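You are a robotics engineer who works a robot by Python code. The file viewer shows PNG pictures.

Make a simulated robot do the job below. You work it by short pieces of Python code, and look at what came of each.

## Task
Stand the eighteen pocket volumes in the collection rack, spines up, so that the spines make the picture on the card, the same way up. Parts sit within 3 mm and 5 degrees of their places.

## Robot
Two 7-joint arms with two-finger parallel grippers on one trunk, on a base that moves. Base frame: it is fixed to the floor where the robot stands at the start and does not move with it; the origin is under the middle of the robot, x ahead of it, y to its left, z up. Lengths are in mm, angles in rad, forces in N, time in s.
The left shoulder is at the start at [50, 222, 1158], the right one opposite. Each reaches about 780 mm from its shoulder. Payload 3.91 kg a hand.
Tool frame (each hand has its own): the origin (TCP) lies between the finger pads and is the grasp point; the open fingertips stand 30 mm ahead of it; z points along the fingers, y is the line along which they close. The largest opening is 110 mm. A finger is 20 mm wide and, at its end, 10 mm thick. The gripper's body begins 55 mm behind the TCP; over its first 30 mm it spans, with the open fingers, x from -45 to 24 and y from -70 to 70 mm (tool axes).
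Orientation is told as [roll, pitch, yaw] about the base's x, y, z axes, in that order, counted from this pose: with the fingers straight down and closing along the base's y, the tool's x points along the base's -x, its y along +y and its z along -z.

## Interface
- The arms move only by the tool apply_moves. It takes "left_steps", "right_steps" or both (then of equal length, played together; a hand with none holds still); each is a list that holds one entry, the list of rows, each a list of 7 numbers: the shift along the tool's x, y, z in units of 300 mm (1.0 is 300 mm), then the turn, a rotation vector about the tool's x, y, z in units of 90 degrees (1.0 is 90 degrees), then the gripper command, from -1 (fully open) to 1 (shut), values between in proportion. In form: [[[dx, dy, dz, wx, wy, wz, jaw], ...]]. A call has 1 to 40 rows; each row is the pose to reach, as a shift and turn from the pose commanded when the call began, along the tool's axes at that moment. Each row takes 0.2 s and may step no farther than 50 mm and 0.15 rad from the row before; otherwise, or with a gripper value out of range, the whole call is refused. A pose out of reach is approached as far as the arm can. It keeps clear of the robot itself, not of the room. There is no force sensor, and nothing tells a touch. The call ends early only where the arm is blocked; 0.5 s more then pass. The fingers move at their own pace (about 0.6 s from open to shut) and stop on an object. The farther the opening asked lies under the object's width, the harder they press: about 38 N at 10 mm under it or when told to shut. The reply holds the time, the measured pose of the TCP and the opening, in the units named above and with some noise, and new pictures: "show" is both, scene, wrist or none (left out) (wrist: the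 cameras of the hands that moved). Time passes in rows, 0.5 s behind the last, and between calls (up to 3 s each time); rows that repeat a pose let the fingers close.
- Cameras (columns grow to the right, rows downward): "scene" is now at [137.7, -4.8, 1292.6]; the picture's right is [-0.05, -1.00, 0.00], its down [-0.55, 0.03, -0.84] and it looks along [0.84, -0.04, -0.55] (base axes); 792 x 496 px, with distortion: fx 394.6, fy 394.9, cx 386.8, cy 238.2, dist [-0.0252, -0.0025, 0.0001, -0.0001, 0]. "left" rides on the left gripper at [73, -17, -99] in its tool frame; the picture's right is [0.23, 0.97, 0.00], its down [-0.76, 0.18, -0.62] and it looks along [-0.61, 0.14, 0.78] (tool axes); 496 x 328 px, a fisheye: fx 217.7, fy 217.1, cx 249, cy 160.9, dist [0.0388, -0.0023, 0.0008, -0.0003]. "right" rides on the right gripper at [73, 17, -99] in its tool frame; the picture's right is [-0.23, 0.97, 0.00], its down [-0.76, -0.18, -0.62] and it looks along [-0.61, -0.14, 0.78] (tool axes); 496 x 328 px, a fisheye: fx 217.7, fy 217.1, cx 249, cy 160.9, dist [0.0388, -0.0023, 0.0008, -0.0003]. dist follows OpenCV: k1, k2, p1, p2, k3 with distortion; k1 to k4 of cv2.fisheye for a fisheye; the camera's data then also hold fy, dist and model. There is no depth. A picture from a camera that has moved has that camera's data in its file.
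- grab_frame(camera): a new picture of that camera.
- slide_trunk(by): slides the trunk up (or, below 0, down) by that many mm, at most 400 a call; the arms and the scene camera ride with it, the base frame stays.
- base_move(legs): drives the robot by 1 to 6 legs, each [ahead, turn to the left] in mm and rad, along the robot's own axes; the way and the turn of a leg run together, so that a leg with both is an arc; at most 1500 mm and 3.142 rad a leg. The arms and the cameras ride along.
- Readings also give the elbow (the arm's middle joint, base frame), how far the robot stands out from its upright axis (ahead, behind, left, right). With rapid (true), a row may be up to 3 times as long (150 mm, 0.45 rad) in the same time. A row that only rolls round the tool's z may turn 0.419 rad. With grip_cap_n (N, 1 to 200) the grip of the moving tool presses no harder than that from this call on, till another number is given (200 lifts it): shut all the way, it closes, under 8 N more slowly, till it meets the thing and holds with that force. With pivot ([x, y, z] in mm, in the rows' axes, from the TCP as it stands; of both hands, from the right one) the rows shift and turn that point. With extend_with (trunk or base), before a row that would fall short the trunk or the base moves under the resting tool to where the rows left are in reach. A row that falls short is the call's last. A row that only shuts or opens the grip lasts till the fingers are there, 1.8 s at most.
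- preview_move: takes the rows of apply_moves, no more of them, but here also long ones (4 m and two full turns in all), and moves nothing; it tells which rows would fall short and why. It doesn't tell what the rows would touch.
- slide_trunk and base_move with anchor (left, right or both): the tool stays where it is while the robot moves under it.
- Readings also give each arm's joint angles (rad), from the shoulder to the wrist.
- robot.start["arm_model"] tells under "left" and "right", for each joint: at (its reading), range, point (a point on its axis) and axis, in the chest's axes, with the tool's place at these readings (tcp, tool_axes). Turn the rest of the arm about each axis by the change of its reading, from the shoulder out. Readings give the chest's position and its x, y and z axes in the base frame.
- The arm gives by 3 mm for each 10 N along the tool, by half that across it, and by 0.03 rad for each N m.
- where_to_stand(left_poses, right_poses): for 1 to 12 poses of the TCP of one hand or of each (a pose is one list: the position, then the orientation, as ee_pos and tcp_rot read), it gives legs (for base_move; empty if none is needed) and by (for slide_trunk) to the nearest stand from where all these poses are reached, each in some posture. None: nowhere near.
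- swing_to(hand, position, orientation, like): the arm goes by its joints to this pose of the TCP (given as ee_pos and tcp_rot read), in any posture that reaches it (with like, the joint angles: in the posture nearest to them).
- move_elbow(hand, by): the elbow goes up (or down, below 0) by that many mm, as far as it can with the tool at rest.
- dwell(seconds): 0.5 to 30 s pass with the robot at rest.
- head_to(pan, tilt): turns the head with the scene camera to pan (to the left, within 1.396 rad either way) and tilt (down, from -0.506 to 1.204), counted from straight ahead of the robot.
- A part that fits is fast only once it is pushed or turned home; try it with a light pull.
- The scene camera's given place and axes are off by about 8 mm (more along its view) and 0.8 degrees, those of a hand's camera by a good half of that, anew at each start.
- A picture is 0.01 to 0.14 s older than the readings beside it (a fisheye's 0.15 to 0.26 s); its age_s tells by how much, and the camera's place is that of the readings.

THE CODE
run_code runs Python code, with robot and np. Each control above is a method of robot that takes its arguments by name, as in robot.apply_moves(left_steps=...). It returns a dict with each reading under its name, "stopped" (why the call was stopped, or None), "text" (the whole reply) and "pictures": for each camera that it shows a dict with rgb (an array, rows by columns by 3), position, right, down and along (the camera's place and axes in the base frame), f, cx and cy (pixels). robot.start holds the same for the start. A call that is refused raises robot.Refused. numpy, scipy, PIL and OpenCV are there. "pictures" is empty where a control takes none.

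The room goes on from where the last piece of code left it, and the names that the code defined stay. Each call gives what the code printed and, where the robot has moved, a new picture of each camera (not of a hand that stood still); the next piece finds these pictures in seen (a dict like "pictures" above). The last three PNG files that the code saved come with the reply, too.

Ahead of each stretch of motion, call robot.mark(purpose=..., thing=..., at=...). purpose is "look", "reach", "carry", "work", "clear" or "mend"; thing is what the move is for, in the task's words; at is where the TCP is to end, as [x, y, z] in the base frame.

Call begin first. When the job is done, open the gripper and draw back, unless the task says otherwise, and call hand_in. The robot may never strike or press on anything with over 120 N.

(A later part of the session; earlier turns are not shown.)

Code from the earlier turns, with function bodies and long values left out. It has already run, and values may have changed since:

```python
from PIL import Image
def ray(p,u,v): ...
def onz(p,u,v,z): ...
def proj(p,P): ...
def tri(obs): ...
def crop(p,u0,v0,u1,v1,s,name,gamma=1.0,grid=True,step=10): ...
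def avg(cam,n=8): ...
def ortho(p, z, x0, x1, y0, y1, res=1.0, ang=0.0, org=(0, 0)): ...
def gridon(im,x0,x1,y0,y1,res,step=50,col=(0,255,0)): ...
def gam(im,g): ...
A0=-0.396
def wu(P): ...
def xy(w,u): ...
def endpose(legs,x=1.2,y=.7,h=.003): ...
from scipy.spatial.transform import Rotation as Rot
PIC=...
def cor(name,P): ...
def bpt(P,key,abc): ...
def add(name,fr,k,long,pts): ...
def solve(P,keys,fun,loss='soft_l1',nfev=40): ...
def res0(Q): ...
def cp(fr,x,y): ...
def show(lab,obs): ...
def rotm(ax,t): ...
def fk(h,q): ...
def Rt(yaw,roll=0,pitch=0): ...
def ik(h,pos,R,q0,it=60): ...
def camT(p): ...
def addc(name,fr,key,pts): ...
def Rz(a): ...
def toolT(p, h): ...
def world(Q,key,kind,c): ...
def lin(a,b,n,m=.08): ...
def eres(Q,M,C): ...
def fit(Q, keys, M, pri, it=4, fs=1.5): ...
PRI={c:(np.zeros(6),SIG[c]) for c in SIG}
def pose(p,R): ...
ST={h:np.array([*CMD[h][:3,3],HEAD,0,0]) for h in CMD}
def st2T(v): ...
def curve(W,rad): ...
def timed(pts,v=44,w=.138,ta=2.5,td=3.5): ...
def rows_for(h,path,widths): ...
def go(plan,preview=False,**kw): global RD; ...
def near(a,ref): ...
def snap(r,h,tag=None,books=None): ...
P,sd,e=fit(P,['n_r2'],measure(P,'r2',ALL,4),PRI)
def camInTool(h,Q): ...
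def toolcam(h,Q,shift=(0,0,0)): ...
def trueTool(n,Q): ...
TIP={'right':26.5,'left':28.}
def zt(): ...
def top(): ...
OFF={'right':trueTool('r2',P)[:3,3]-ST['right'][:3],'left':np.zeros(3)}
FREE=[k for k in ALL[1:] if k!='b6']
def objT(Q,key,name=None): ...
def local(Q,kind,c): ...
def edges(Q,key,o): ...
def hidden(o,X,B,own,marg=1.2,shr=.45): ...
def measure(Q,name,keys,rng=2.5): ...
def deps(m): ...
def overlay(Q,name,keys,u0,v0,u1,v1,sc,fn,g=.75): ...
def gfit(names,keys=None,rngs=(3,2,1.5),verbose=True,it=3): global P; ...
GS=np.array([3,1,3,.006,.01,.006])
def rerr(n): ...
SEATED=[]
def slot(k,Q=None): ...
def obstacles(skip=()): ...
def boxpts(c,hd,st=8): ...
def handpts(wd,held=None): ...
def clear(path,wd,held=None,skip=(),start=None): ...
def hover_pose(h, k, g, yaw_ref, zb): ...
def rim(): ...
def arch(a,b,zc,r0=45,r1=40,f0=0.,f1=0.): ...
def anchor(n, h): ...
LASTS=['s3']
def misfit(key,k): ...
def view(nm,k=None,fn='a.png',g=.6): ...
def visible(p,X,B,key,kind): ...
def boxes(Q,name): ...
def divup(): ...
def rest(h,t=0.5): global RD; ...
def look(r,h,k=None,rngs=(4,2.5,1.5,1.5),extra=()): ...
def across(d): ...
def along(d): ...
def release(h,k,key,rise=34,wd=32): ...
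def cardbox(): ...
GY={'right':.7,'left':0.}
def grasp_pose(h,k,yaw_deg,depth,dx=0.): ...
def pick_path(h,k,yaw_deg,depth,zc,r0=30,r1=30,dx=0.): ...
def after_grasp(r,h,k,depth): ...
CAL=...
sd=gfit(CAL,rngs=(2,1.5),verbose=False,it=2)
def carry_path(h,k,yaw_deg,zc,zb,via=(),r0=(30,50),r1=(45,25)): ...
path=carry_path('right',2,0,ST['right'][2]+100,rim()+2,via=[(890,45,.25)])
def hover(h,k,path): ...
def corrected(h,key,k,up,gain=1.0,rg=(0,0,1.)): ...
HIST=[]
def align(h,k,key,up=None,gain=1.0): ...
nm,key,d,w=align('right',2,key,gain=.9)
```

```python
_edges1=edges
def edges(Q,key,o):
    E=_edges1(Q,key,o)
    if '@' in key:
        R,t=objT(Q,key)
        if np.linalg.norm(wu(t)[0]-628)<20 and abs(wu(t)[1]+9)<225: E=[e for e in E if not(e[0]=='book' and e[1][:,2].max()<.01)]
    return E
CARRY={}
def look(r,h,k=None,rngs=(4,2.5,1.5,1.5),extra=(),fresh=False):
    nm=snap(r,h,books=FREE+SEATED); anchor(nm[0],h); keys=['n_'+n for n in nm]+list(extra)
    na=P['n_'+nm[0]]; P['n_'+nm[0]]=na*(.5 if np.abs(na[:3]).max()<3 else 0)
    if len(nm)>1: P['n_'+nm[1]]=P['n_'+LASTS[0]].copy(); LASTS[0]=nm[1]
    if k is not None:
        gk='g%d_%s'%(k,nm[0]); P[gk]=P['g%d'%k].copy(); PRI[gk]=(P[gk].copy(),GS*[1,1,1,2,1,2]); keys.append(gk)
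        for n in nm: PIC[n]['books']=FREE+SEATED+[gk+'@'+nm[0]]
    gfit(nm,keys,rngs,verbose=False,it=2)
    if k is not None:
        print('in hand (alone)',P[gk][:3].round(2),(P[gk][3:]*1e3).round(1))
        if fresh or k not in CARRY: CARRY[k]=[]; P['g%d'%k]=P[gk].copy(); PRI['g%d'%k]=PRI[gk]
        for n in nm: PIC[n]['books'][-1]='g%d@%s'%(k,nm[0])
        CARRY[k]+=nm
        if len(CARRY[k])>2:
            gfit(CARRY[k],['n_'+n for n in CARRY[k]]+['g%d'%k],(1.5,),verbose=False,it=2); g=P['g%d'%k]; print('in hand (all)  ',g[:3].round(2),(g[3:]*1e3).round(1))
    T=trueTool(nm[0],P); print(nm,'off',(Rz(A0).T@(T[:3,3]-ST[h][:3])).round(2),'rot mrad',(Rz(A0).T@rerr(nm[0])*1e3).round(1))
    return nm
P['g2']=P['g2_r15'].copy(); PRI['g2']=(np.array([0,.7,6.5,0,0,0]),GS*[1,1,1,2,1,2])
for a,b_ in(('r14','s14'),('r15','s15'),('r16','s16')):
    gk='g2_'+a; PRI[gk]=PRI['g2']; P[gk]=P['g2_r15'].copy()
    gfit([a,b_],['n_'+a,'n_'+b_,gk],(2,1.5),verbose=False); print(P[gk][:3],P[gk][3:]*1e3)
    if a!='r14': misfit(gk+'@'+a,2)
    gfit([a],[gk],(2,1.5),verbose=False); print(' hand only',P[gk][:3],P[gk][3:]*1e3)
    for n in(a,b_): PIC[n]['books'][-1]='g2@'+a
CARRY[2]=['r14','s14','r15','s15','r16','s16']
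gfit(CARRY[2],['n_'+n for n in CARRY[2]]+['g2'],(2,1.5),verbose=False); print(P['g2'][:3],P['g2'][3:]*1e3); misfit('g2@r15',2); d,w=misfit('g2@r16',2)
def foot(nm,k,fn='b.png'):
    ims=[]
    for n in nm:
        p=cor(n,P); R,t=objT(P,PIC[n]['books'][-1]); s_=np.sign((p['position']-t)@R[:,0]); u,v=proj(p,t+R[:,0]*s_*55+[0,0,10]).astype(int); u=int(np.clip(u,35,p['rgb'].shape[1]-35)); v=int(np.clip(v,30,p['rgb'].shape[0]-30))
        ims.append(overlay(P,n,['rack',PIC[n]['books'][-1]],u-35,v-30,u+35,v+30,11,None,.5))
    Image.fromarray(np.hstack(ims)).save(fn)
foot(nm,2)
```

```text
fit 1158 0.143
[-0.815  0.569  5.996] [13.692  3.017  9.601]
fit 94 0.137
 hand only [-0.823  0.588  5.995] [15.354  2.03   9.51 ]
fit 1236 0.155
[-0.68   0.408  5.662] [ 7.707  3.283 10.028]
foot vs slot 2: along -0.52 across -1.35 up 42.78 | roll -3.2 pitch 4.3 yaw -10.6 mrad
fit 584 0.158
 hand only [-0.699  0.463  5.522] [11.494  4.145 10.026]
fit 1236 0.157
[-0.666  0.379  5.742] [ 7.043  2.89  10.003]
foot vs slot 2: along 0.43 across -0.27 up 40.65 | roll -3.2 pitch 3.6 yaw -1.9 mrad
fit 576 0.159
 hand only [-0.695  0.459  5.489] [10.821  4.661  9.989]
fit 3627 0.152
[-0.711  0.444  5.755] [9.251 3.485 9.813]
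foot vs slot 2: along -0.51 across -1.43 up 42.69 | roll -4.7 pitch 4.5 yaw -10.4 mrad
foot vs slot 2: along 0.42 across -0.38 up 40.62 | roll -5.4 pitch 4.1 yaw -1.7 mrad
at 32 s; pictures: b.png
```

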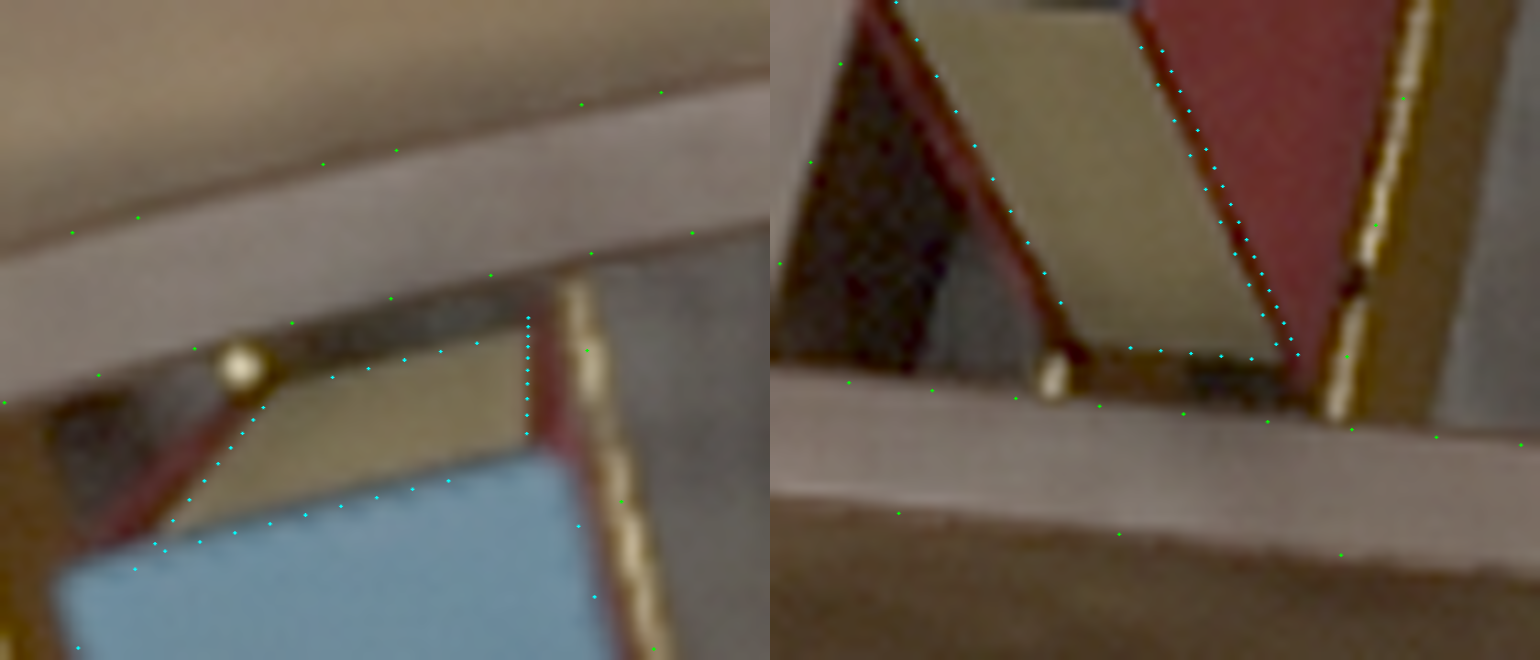

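```python
def enter(h,k,key,end_up=0.2,gain=.9):
    d0,w0=misfit(key,k); s0=ST[h].copy()
    tgt=corrected(h,key,k,divup()-6,gain); a=tgt.copy(); a[2]=s0[2]-max(0,d0[2]-divup()-1.5); b_=tgt.copy(); b_[2]=tgt[2]+3.5
    r=go({h:(np.array([a,b_,tgt,tgt]),12)},show='both')
    saveC=list(CARRY[k]); nm=look(r,h,k,rngs=(4,2,1.5)); key=PIC[nm[0]]['books'][-1]; d,w=misfit(key,k); HIST.append((h,k,d0,w0,gain,d,w))
    if d[2]>divup()-2.5: print('NOT IN'); return nm,key,False
    tgt=corrected(h,key,k,end_up,gain=.3,rg=(.7,0,.3)); tgt[2]=s0[2]-d0[2]+end_up
    path=timed(curve([ST[h],tgt],[]),v=18,ta=1.5,td=2.5)
    r=go({h:(path,12)},show='both')
    nm=look(r,h,k,fresh=True); key=PIC[nm[0]]['books'][-1]; d,w=misfit(key,k)
    return nm,key,abs(d[2]-end_up)<3.5
nm,key,ok=enter('right',2,'g2@r16'); print(ok); view(nm)
```

```text
foot vs slot 2: along 0.42 across -0.38 up 40.62 | roll -5.4 pitch 4.1 yaw -1.7 mrad
right t 33.2 stop None err [ 1.1 -1.4  0.4] rot [0.003, 0.001, -0.389] w 20.2 q [1.735, -0.082, -1.637, 1.791, -1.428, 1.454, -1.306] elbow [ 687. -118.] 1203.9 chest z 1156.4
fit 1196 0.157
in hand (alone) [-0.68  0.33  5.99] [5.9 0.3 9.5]
fit 4820 0.153
in hand (all)   [-0.71  0.42  5.82] [8.9 2.8 9.8]
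['r17', 's17'] off [-0.94 -1.98  0.16] rot mrad [ 3.7  0.3 -4.8]
foot vs slot 2: along -0.17 across -0.66 up 32.20 | roll -5.2 pitch 3.1 yaw -1.8 mrad
right t 34.3 stop None err [ 0.7 -2.1  0.6] rot [0.001, 0.0, -0.385] w 20.2 q [1.684, -0.096, -1.702, 1.782, -1.489, 1.41, -1.306] elbow [ 688. -114.] 1189.0 chest z 1156.4
fit 1066 0.169
in hand (alone) [-0.68  0.33  6.13] [ 9.8 -3.8  8.7]
['r18', 's18'] off [ 0.35 -1.53  1.84] rot mrad [-1.6  0.6  0.8]
foot vs slot 2: along 1.60 across -0.58 up 1.81 | roll -7.7 pitch -3.2 yaw 5.4 mrad
True
at 34 s; pictures: scene, right, a.png
```

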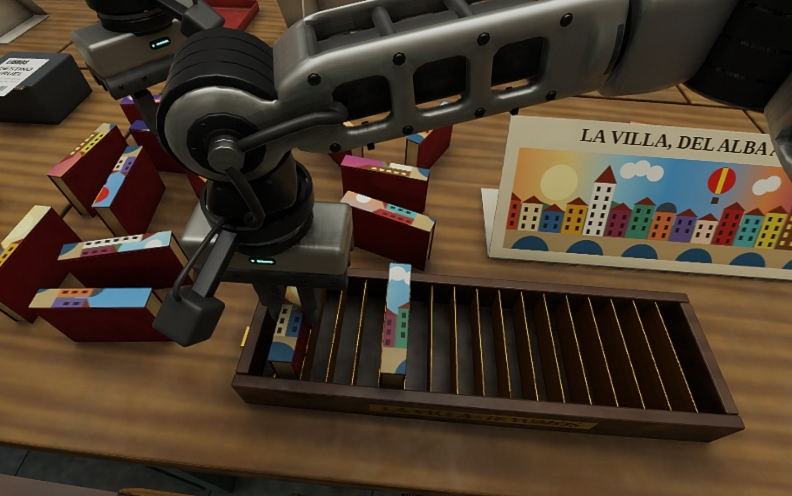

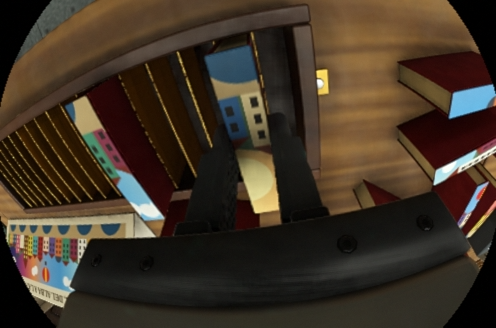

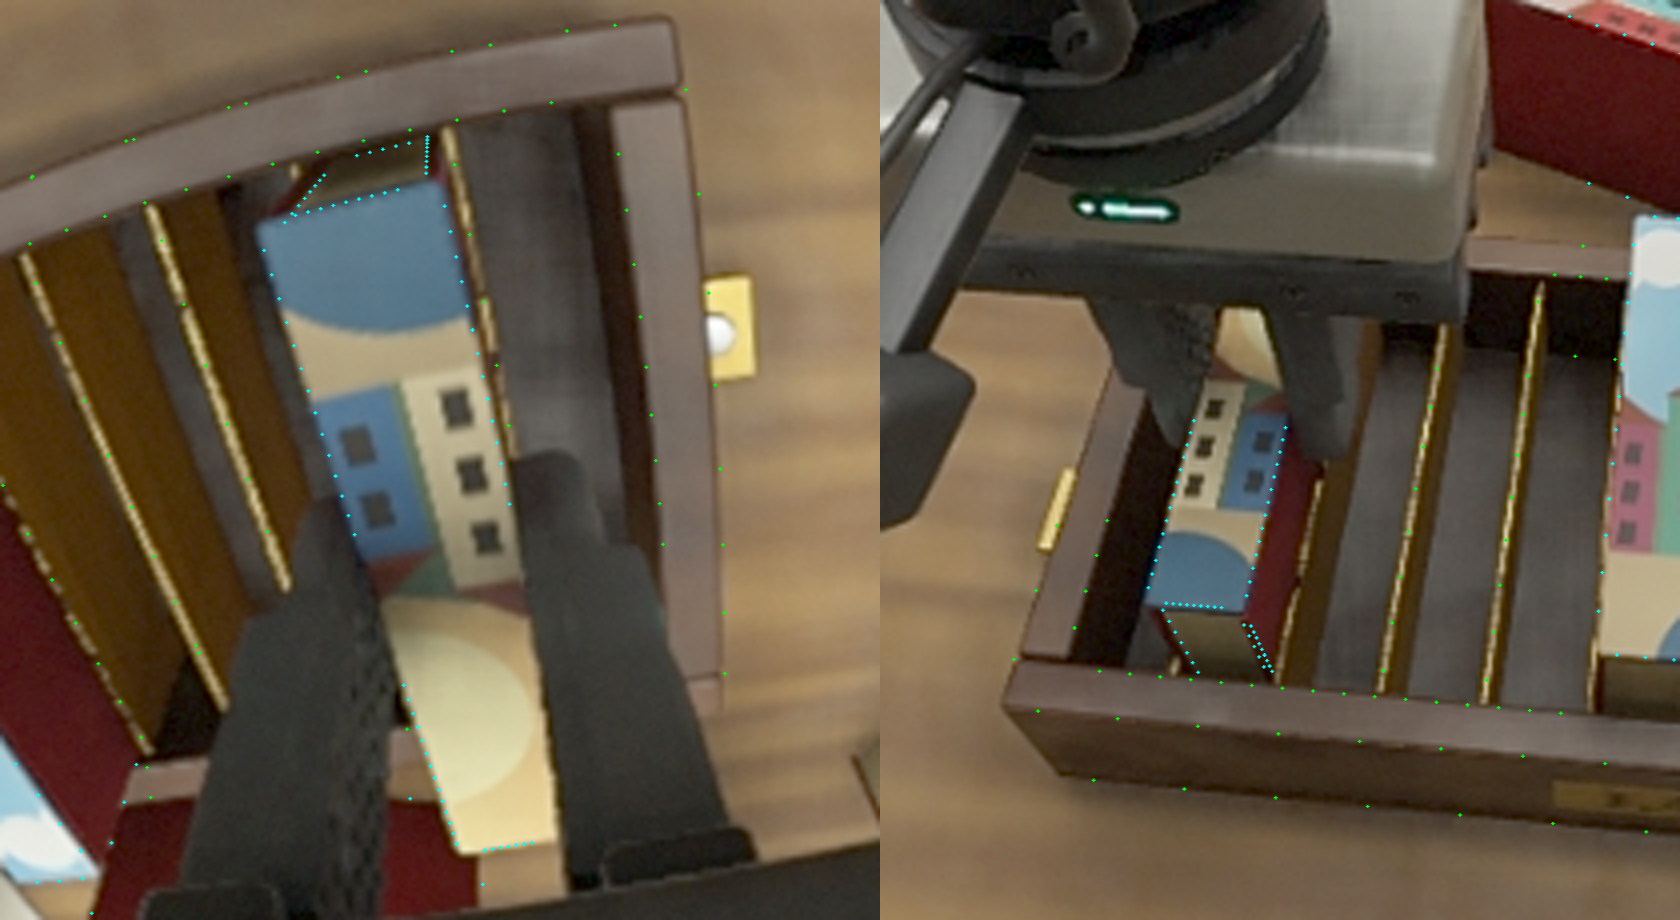

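```python
def release(h,k,rise=32,wd=32):
    c=slot(k); yaw=P['rack'][2]
    P['k%d'%k]=np.array([c[0],c[1],yaw,c[2],0,0]); PRI['k%d'%k]=(P['k%d'%k].copy(),np.array([1.5,1.5,.01,.3,.02,.002])); SEATED.append('k%d'%k)
    tgt=ST[h].copy(); tgt[2]+=rise; tgt[4:]=0
    robot.mark(purpose='clear',thing='pocket volume %d'%k,at=list(map(float,tgt[:3])))
    path=np.vstack([ST[h],timed(curve([ST[h],tgt],[]),v=30,ta=1.5,td=1.5)])
    return go({h:(path,wd)},show='both')
r=release('right',2)
pr,wr=pick_path('right',12,-103,20,1068,r0=(70,90),r1=(45,70))
clear(pr,wr,skip=['b12'],start=ST['right']); print(len(pr),go({'right':(pr,wr)},preview=True)['text'])
```

```text
right t 35.8 stop None err [0.7 1.2 0.2] rot [0.001, 0.0, -0.385] w 32.3 q [1.735, -0.093, -1.634, 1.78, -1.426, 1.463, -1.309] elbow [ 686. -116.] 1201.4 chest z 1156.3
clear 15k2 32 61 85 93 95 102 63 34 22car 22car 22car 22car 29 47 60 48 28 26 26 26 26
22 every row is in reach
at 36 s; pictures: scene, right
```

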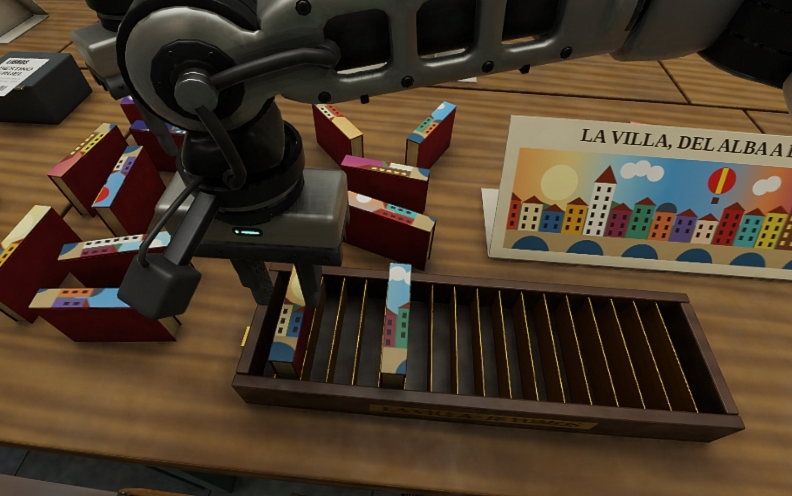

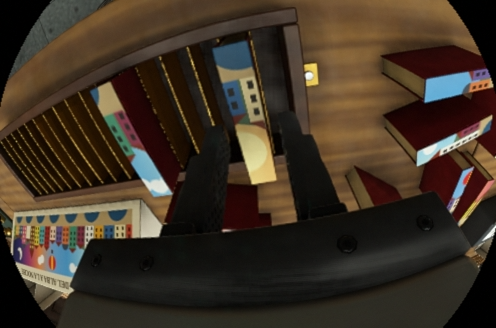

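```python
def pick(h,k,depth,pr,wr,other=None):
    robot.mark(purpose='reach',thing='pocket volume %d'%k,at=list(map(float,pr[-1][:3])))
    plan={h:(pr,wr)}; plan.update(other or {})
    r=go(plan,show='both'); FREE.remove('b%d'%k); P['g%d'%k]=np.array([0,GY[h],TIP[h]-depth,0,0,0.])
    nm=look(r,h,k,rngs=(6,4,2.5,1.5,1.5),extra=list(SEATED[-2:]),fresh=True)
    for s_ in SEATED[-2:]: misfit(s_,int(s_[1:]))
    view(nm); return nm
nm=pick('right',12,20,pr,wr)
```

```text
right t 40.7 stop None err [-0.1 -1.2  0.5] rot [0.003, -0.003, -2.187] w 20.3 q [1.562, 0.513, -1.689, 0.574, -1.477, 1.496, -1.307] elbow [ 659. -289.] 1154.8 chest z 1159.2
fit 1080 0.153
in hand (alone) [-0.31  0.17  7.07] [-2.7  2.8  6.4]
['r19', 's19'] off [ 0.3  -0.32 -0.54] rot mrad [-3.9 -1.8  0.9]
foot vs slot 6: along -0.54 across 0.27 up -0.27 | roll 2.0 pitch 1.1 yaw 0.5 mrad
foot vs slot 2: along 1.05 across 0.39 up -0.00 | roll 5.4 pitch 2.8 yaw 4.2 mrad
at 41 s; pictures: scene, right, a.png
```

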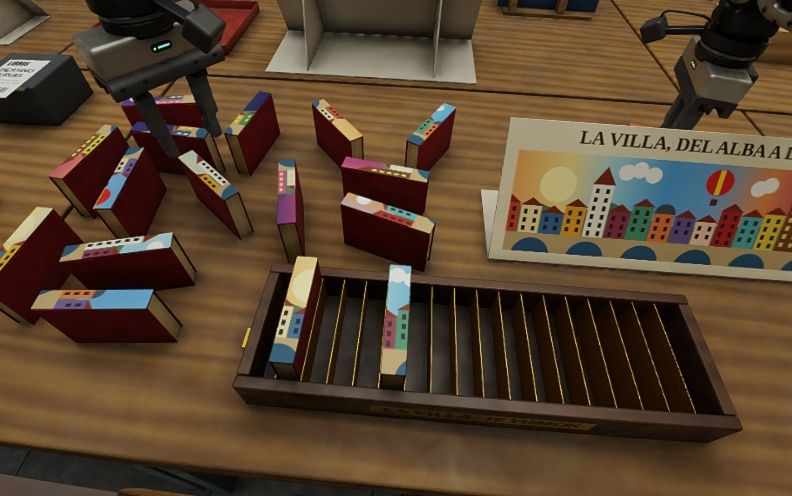

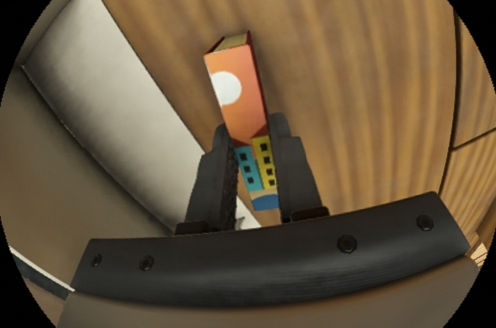

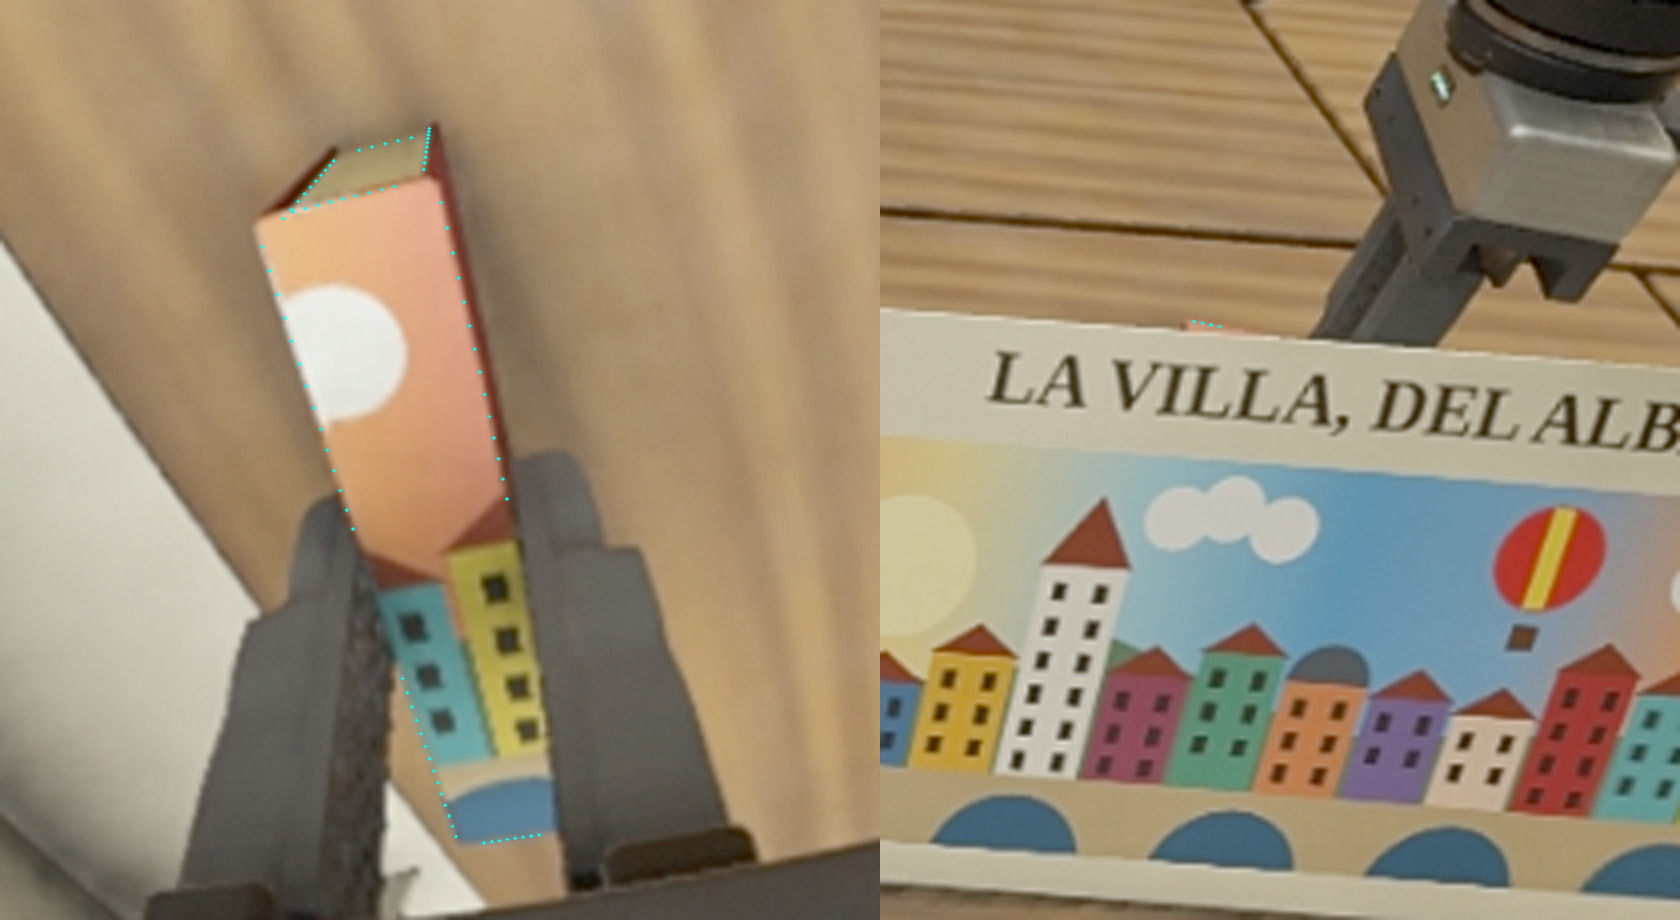

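```python
HOFF={'right':(np.array([-.9,-.8,-.8]),np.array([.004,0,-.001])),'left':(np.array([0,0,-1.]),np.zeros(3))}   # table axes, true minus commanded, going down
def hover_pose(h,k,yaw_deg,up):
    g=P['g%d'%k]; yaw=P['rack'][2]+np.radians(yaw_deg); Rg=Rot.from_rotvec(g[3:]*[1,0,1]).as_matrix()
    R=Rt(yaw)@Rg.T; footT=g[:3]+Rot.from_rotvec(g[3:]).as_matrix()@[0,0,P['dim'][2]]
    p=slot(k)+[0,0,up]-R@footT-Rz(A0)@HOFF[h][0]
    w=Rot.from_matrix(R@Rt(yaw).T).as_rotvec()-Rz(A0)@HOFF[h][1]
    return np.array([*p,yaw+w[2],w[0],w[1]])
def carry_path(h,k,yaw_deg,zc,up=None,via=(),r0=(30,50),r1=(45,25),pull=0):
    tgt=hover_pose(h,k,yaw_deg,up or divup()+5); a=ST[h]
    z=max(zc,tgt[2]+25); u=a.copy();u[2]=z; u[:2]-=xy(pull,0); v=tgt.copy();v[2]=z; W=[a,u]; rad=[r0]
    for (w_,u_,f_,*zz) in via: W.append(np.array([*xy(w_,u_),zz[0] if zz else z,a[3]+f_*(tgt[3]-a[3]),0,0])); rad.append(70)
    if via and len(via[-1])>3: v[2]=via[-1][4]
    path=timed(curve(W+[v,tgt],rad+[r1]),td=4.5); return np.vstack([path,tgt])
path=carry_path('right',12,-180,ST['right'][2]+180,via=[(770,-190,.45,ST['right'][2]+180,1050)],r0=(40,40),pull=22); print(len(path)); clear(path,20,P['g12'],start=ST['right']); print(go({'right':(path,12)},preview=True)['text'])
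```

```text
19
clear 25 24car 45 67 59 35 26 26 24car 28 45 60 74 67 46 22rac 8rac 3rac 3rac
every row is in reach
at 41 s; pictures: scene
```

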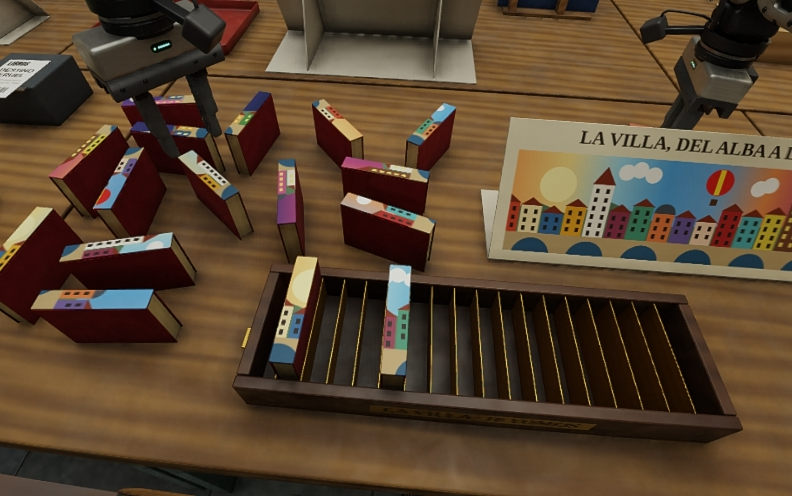

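```python
def hover(h,k,path):
    robot.mark(purpose='carry',thing='pocket volume %d'%k,at=list(map(float,path[-1][:3]-[0,0,43])))
    r=go({h:(path,12)},show='both')
    nm=look(r,h,k); key=PIC[nm[0]]['books'][-1]; d,w=misfit(key,k); view(nm); foot(nm,k); return nm,key,d,w
nm,key,d,w=hover('right',12,path)
```

```text
right t 44.7 stop None err [ 1.  -1.1 -1.2] rot [0.002, -0.002, 2.754] w 20.3 q [1.953, 0.754, -1.831, 2.384, -1.37, 1.379, 1.55] elbow [ 609. -349.] 1237.3 chest z 1156.5
fit 1443 0.165
in hand (alone) [-0.17  0.23  7.62] [-8.   5.4  5.8]
fit 2522 0.162
in hand (all)   [-0.26  0.18  7.22] [-4.9  4.4  6.8]
['r20', 's20'] off [0.33 1.62 0.21] rot mrad [-2.2  5.5  2.8]
foot vs slot 12: along 0.95 across 1.74 up 43.84 | roll -8.3 pitch 1.1 yaw 3.4 mrad
at 45 s; pictures: scene, right, a.png, b.png
```

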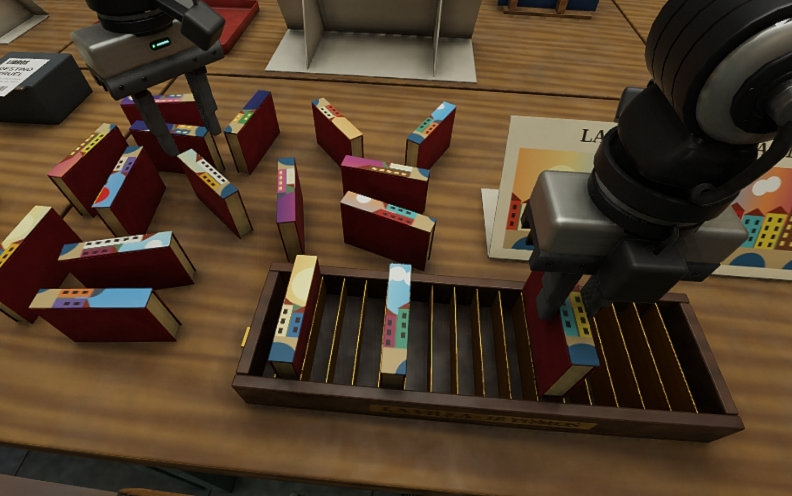

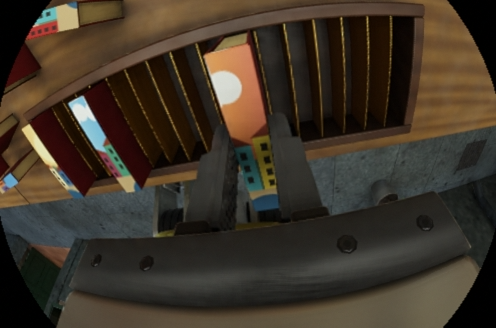

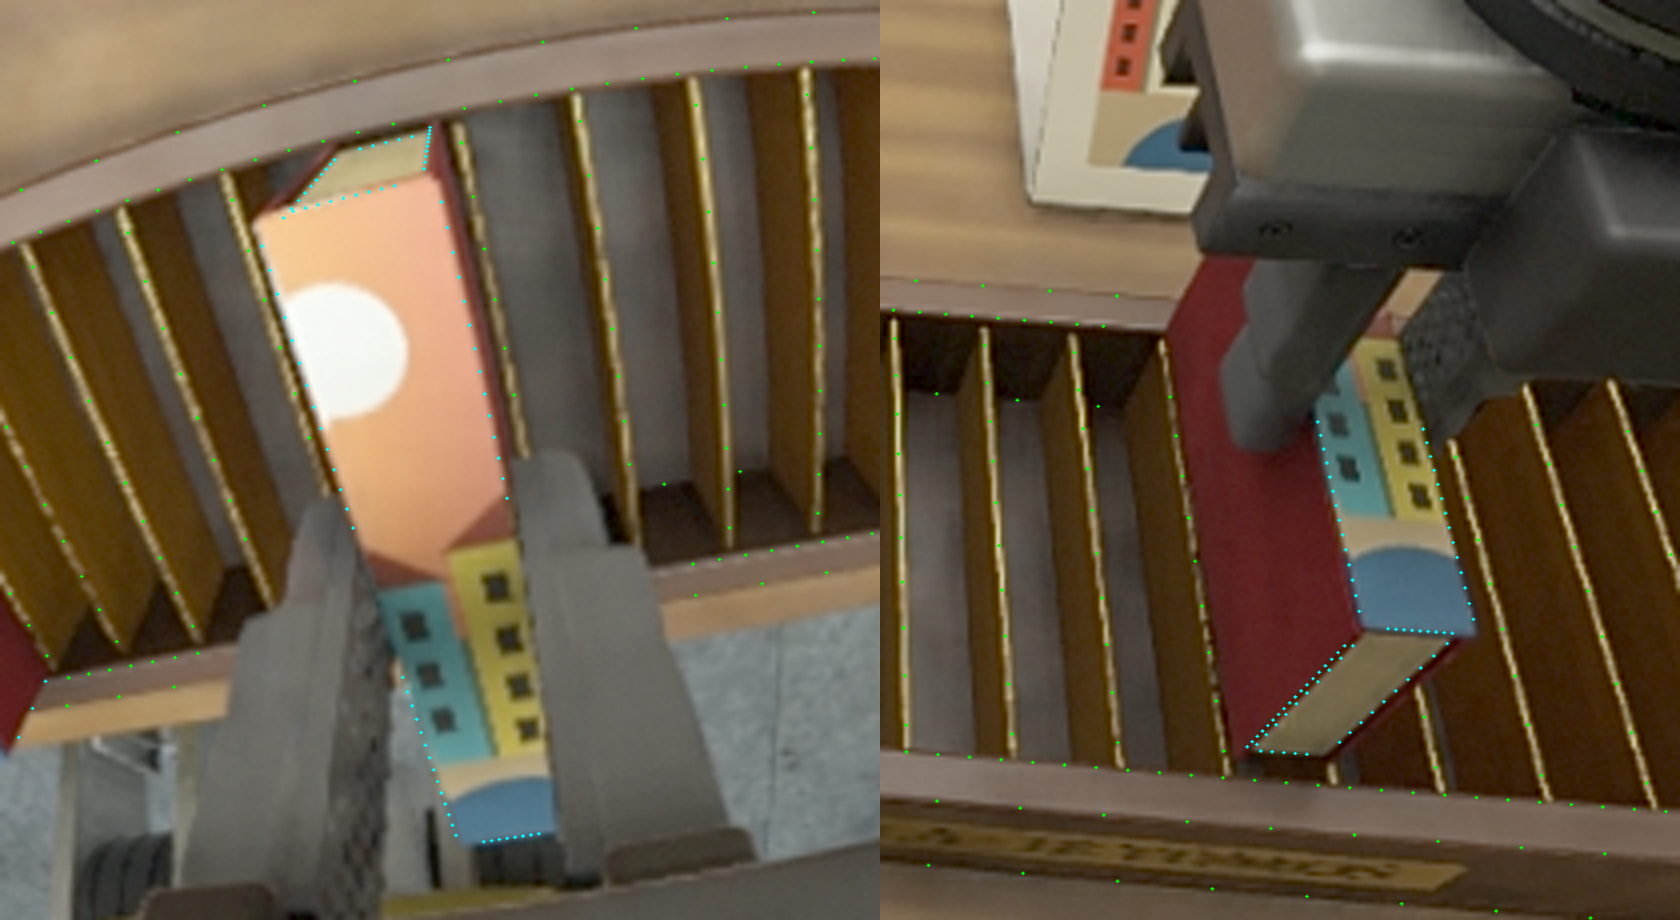

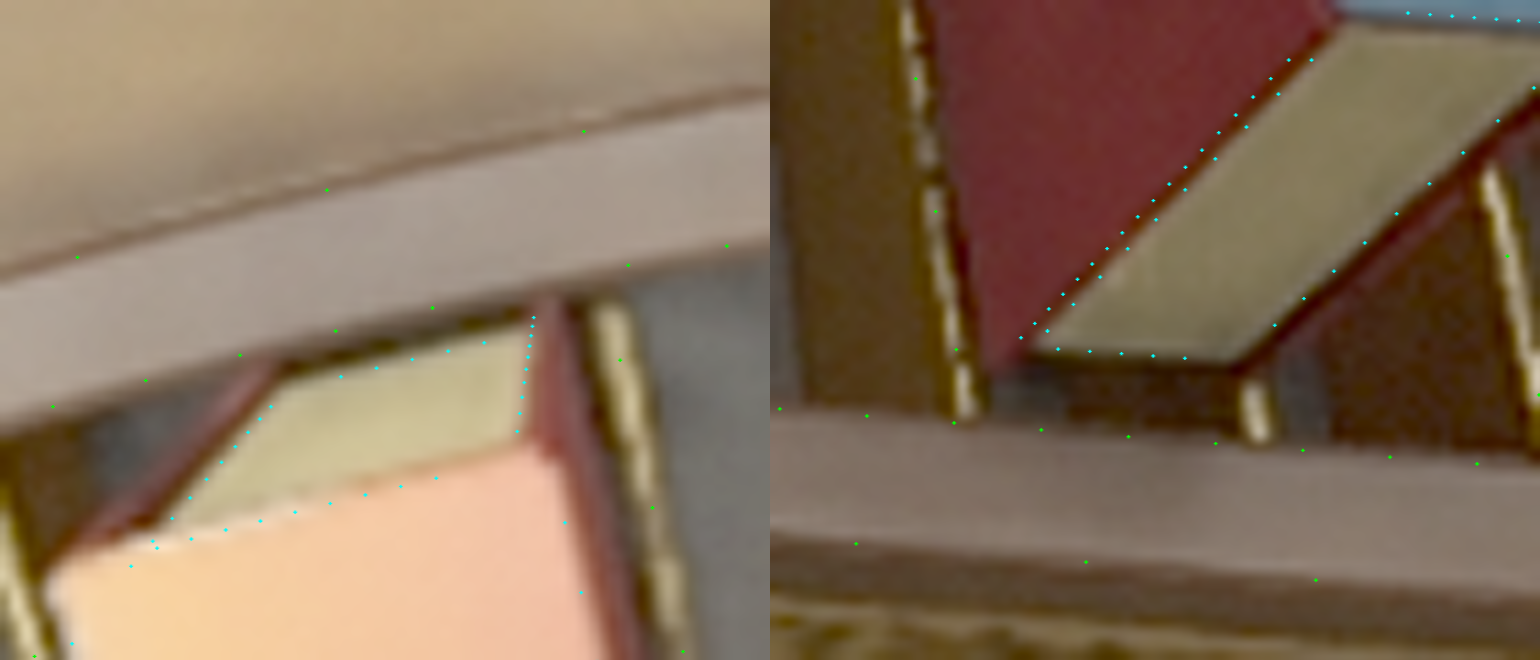

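```python
def good(d,w): return abs(d[1])+abs(w[2])*55*.6<.62 and abs(d[0])<1.6
def place(h,k,key,d,w,end_up=0.2):
    nm=None
    for i in range(2):
        if abs(d[1])+abs(w[2])*55*.6<(.62 if i==0 else .8) and abs(d[0])<1.6: break
        nm,key,d,w=align(h,k,key,up=divup()+(2.0 if i==0 else 1.4),gain=1.0)
    else:
        if not(abs(d[1])+abs(w[2])*55*.6<.8 and abs(d[0])<1.6): print('not aligned'); foot(nm,k); return nm,key,False
    nm,key,ok=enter(h,k,key,end_up); view(nm); print('OK' if ok else 'CHECK'); return nm,key,ok
nm,key,ok=place('right',12,key,d,w)
```

```text
foot vs slot 12: along 0.95 across 1.74 up 43.84 | roll -8.3 pitch 1.1 yaw 3.4 mrad
right t 45.7 stop None err [ 1.1 -1.  -1.6] rot [0.002, -0.004, 2.745] w 20.3 q [1.944, 0.763, -1.841, 2.393, -1.386, 1.374, 1.56] elbow [ 606. -352.] 1234.1 chest z 1156.5
fit 1417 0.165
in hand (alone) [0.01 0.46 6.71] [-9.4  6.   2.9]
fit 3936 0.163
in hand (all)   [-0.18  0.28  7.  ] [-5.2  5.5  5.7]
['r21', 's21'] off [-0.61  0.92 -1.92] rot mrad [-1.4  6.7 -1.9]
foot vs slot 12: along -0.88 across -0.76 up 38.05 | roll -7.9 pitch 1.1 yaw -3.7 mrad
foot vs slot 12: along -0.88 across -0.76 up 38.05 | roll -7.9 pitch 1.1 yaw -3.7 mrad
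right t 46.5 stop None err [-0.   0.4 -0.6] rot [0.0, 0.002, 2.751] w 20.3 q [1.946, 0.759, -1.836, 2.393, -1.386, 1.375, 1.557] elbow [ 605. -348.] 1236.9 chest z 1156.5
fit 1424 0.157
in hand (alone) [0.   0.45 6.71] [-7.9  5.6  3.2]
fit 5351 0.16
in hand (all)   [-0.12  0.35  6.91] [-6.   5.7  4.6]
['r22', 's22'] off [-0.07  1.34 -1.46] rot mrad [-2.3  6.1  1.3]
foot vs slot 12: along 0.66 across 0.23 up 39.91 | roll -9.6 pitch 0.3 yaw 4.4 mrad
foot vs slot 12: along 0.66 across 0.23 up 39.91 | roll -9.6 pitch 0.3 yaw 4.4 mrad
right t 47.3 stop None err [0.6 0.5 1.7] rot [0.0, 0.003, 2.751] w 20.3 q [1.93, 0.757, -1.848, 2.398, -1.414, 1.367, 1.566] elbow [ 609. -349.] 1232.5 chest z 1156.5
fit 1416 0.166
in hand (alone) [-0.18  0.17  7.71] [-9.1  5.1  6.5]
fit 6771 0.162
in hand (all)   [-0.13  0.33  6.99] [-6.2  5.3  4.8]
['r23', 's23'] off [-0.24  1.56  1.89] rot mrad [-2.7 -2.6  3.4]
foot vs slot 12: along 0.57 across 0.21 up 35.24 | roll -10.2 pitch -8.0 yaw 1.8 mrad
right t 48.6 stop None err [ 0.8 -1.6 -0.7] rot [-0.009, 0.0, 2.746] w 20.3 q [1.869, 0.756, -1.923, 2.4, -1.527, 1.306, 1.583] elbow [ 614. -350.] 1215.2 chest z 1154.3
fit 1315 0.158
in hand (alone) [0.12 0.41 6.61] [-14.6   6.9   4.4]
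['r24', 's24'] off [ 0.51  0.73 -0.75] rot mrad [-1.6  1.4  0.4]
foot vs slot 12: along 1.18 across -1.28 up 1.21 | roll -10.4 pitch -5.5 yaw -1.3 mrad
OK
at 49 s; pictures: scene, right, a.png
```

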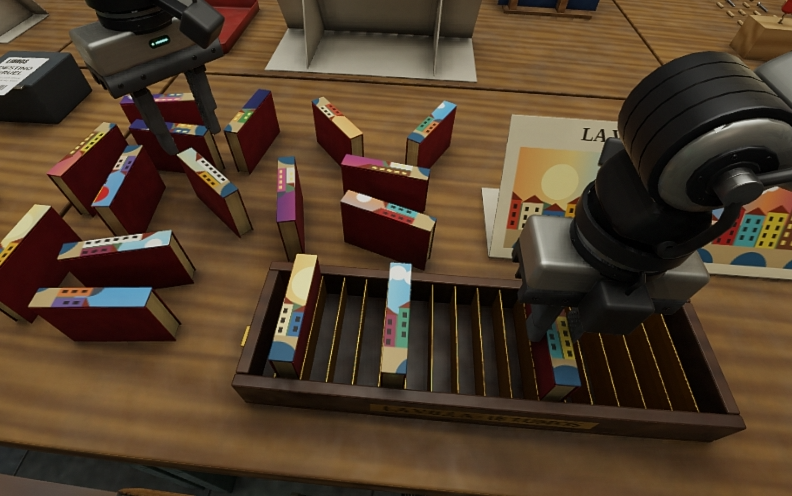

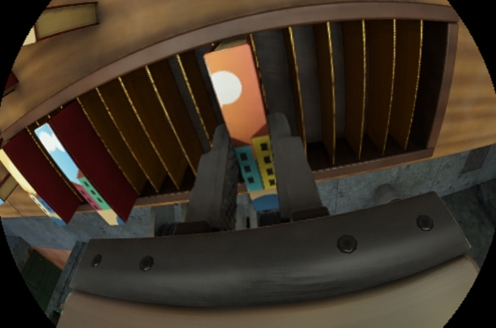

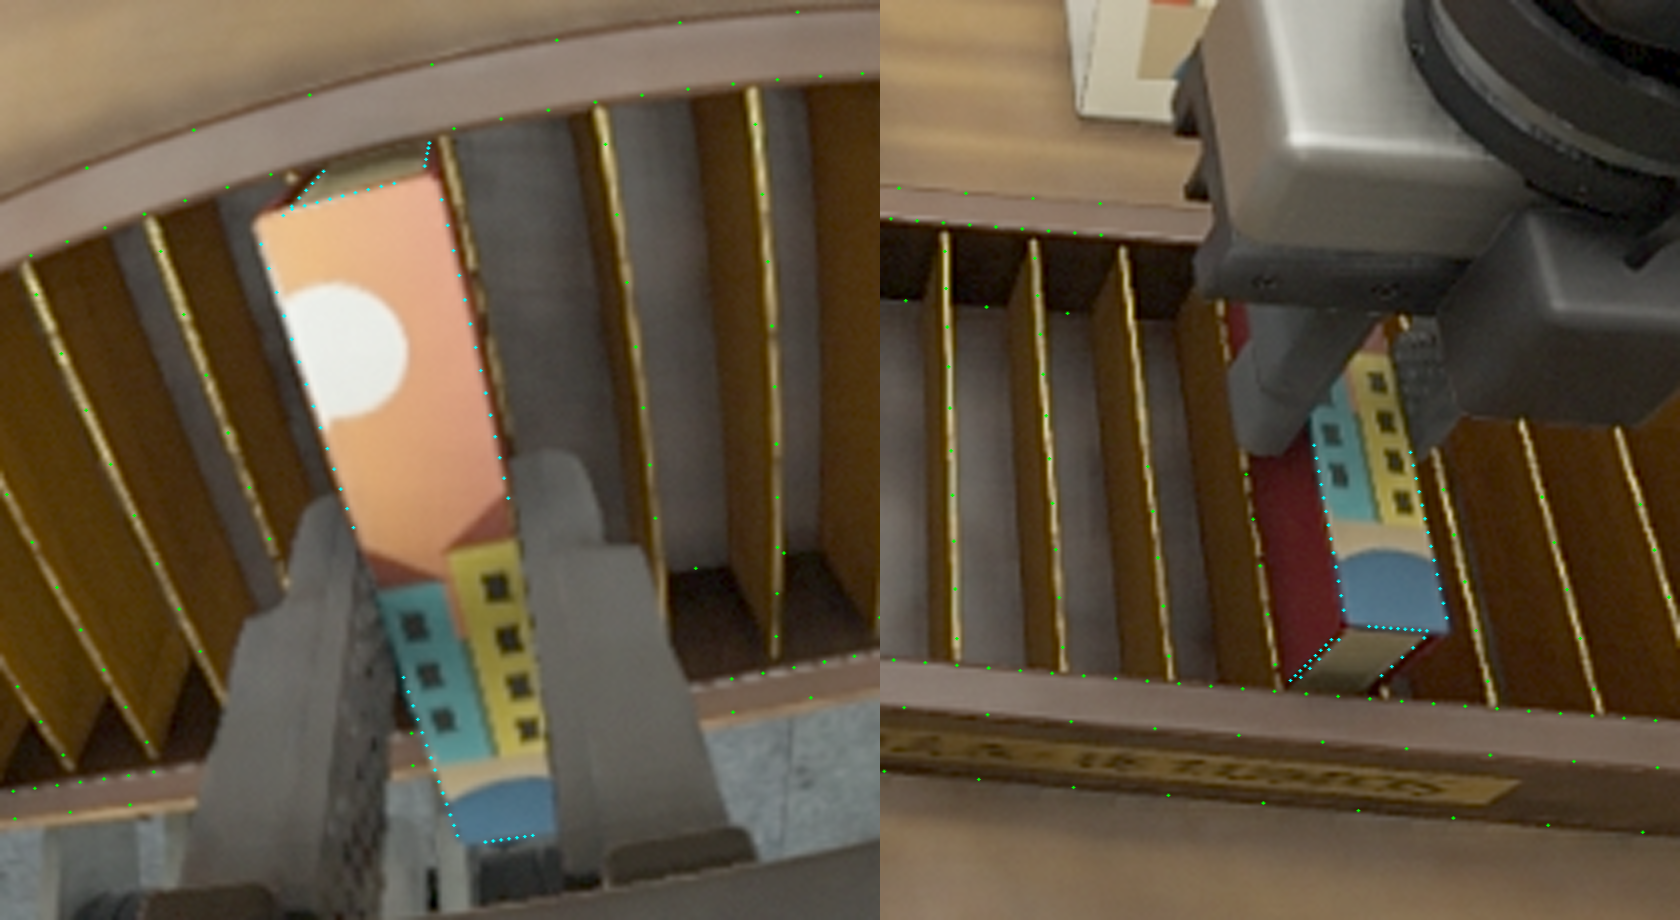

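```python
r=release('right',12)
OFF['right']=Rz(A0)@np.array([0.,.8,-1.2])
pr,wr=pick_path('right',10,-180,20,1010,r0=(20,60),r1=(60,35))
clear(pr,wr,skip=['b10'],start=ST['right']); t=go({'right':(pr,wr)},preview=True)['text']; print(len(pr),t)
if t.startswith('every row'): nm=pick('right',10,20,pr,wr)
```

```text
right t 50.1 stop None err [-0.4 -1.7 -0.4] rot [-0.001, 0.001, 2.746] w 32.5 q [1.936, 0.766, -1.852, 2.4, -1.408, 1.365, 1.562] elbow [ 608. -350.] 1233.4 chest z 1154.3
clear 17k12 27 35 59 69 69 72 92 124 143 144 139 125 116 113 113 113
17 every row is in reach
right t 53.9 stop None err [-1.6 -0.7  0.6] rot [0.001, 0.003, 2.754] w 20.2 q [2.014, 1.85, -1.963, 1.656, -1.688, 1.614, -0.197] elbow [ 335. -445.] 1122.5 chest z 1158.1
fit 1141 0.146
in hand (alone) [0.94 0.26 6.52] [17.2 -8.7 10.8]
['r25', 's25'] off [-0.64 -0.16 -1.58] rot mrad [-1.  -0.1  3.4]
foot vs slot 2: along 0.86 across 0.52 up -0.00 | roll 7.7 pitch 3.7 yaw 4.3 mrad
foot vs slot 12: along 0.83 across -0.32 up -0.06 | roll 2.0 pitch 2.0 yaw 1.5 mrad
at 54 s; pictures: scene, right, a.png
```

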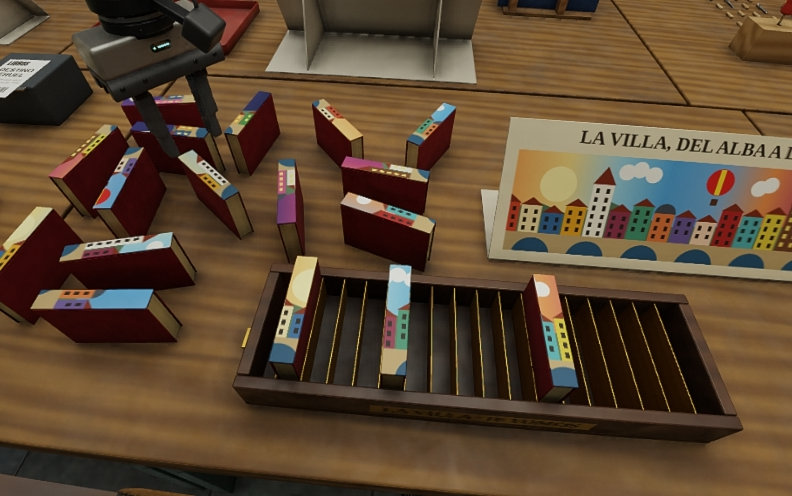

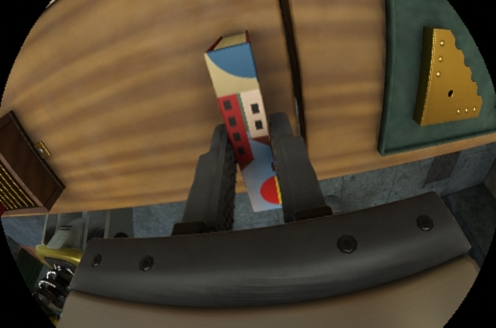

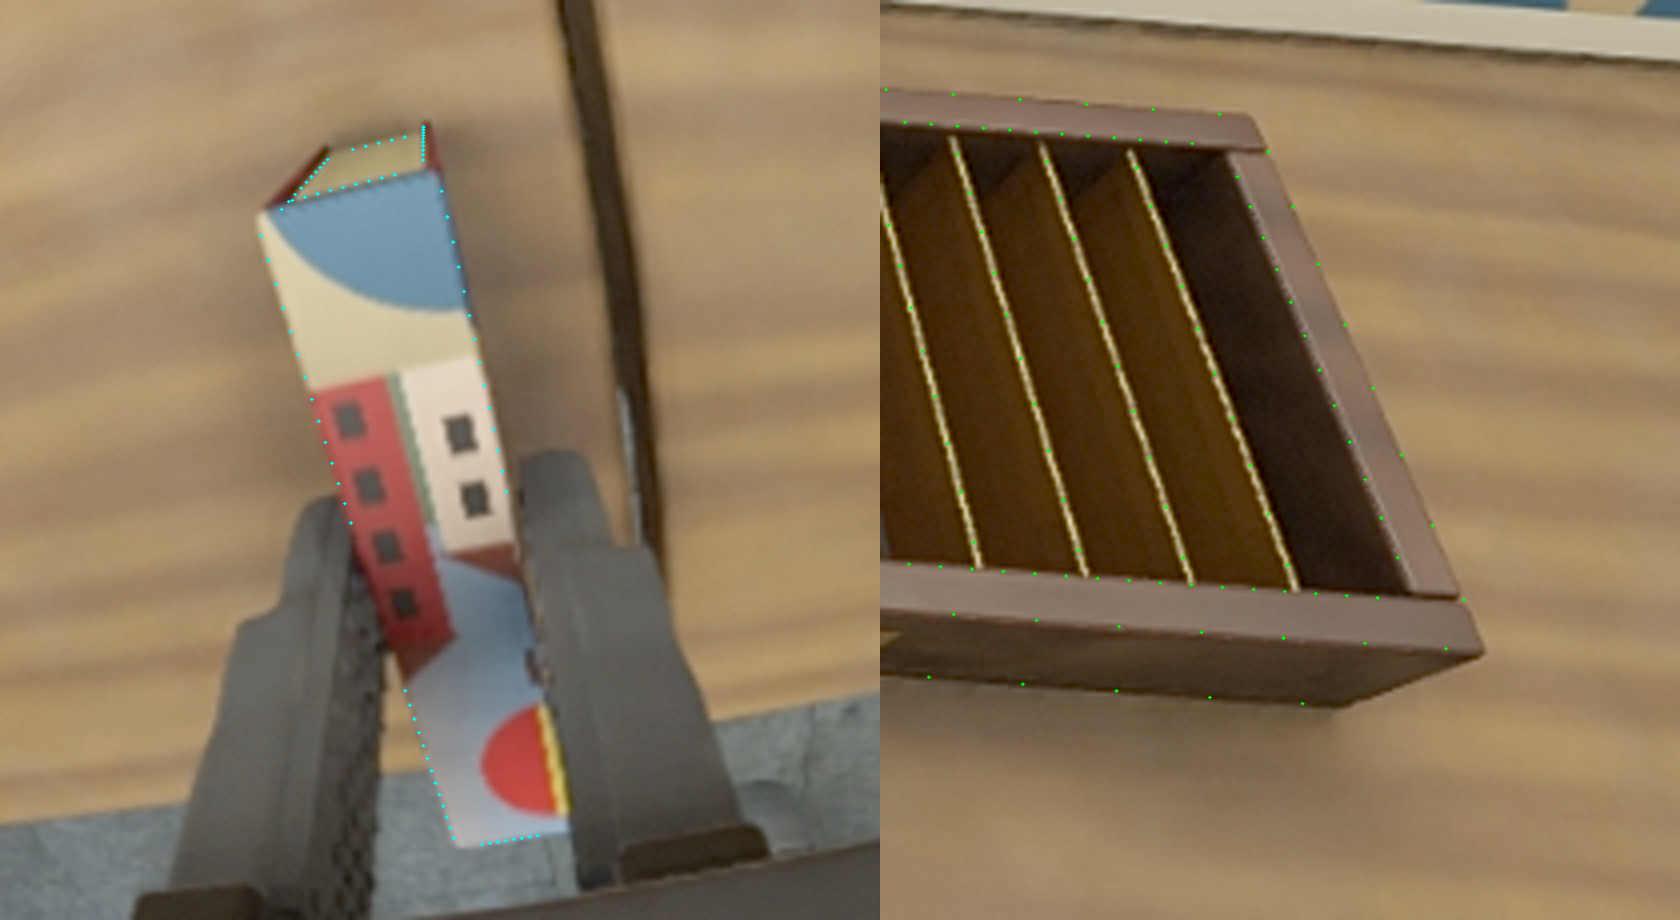

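```python
HO={('right',0):(np.array([-.9,-.8,-.9]),np.array([.004,0,-.001])),('right',1):(np.array([-.3,1.2,-1.4]),np.array([-.002,.004,0])),
    ('left',0):(np.array([0,0,-1.5]),np.zeros(3)),('left',1):(np.array([0,0,-1.5]),np.zeros(3))}
def hover_pose(h,k,yaw_deg,up):
    g=P['g%d'%k]; yaw=P['rack'][2]+np.radians(yaw_deg); wg=g[3:]*[.6,0,.6]; Rg=Rot.from_rotvec(wg).as_matrix(); o,ro=HO[h,int(abs(yaw_deg)>90)]
    R=Rt(yaw)@Rg.T; footT=g[:3]+Rg@[0,0,P['dim'][2]]
    p=slot(k)+[0,0,up]-R@footT-Rz(A0)@o
    w=Rot.from_matrix(R@Rt(yaw).T).as_rotvec()-Rz(A0)@ro
    return np.array([*p,yaw+w[2],w[0],w[1]])
def carry_path(h,k,yaw_deg,zc,up=None,via=(),r0=(30,50),r1=(45,25),pull=0):
    tgt=hover_pose(h,k,yaw_deg,up or divup()+5); a=ST[h]
    z=max(zc,tgt[2]+25); u=a.copy();u[2]=z; u[:2]-=xy(pull,0); v=tgt.copy();v[2]=z; W=[a,u]; rad=[r0]
    for (w_,u_,f_,*zz) in via: W.append(np.array([*xy(w_,u_),zz[0] if zz else z,a[3]+f_*(tgt[3]-a[3]),0,0])); rad.append(70)
    if via and len(via[-1])>3: v[2]=via[-1][4]
    return timed(curve(W+[v,tgt],rad+[r1]),td=4.5)
def hover(h,k,path):
    robot.mark(purpose='carry',thing='pocket volume %d'%k,at=list(map(float,path[-1][:3]-[0,0,43])))
    r=go({h:(path,12)})
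    if r['stopped']: raise RuntimeError('stopped')
    r=rest(h)
    nm=look(r,h,k,fresh=True); key=PIC[nm[0]]['books'][-1]; d,w=misfit(key,k); view(nm); foot(nm,k); return nm,key,d,w
P['g10'][3:]*=.5
path=carry_path('right',10,0,ST['right'][2]+112,r0=(60,110),r1=(40,22)); clear(path,20,P['g10'],start=ST['right']); t=go({'right':(path,12)},preview=True)['text']; print(len(path),t)
```

```text
clear 79 82 95 110 117 121 124 126 122 101 84 71 64 64 64 64 64 64 48 36 30 30 30 30 28 26 22rac 8rac 3rac
29 every row is in reach
at 54 s; pictures: scene
```

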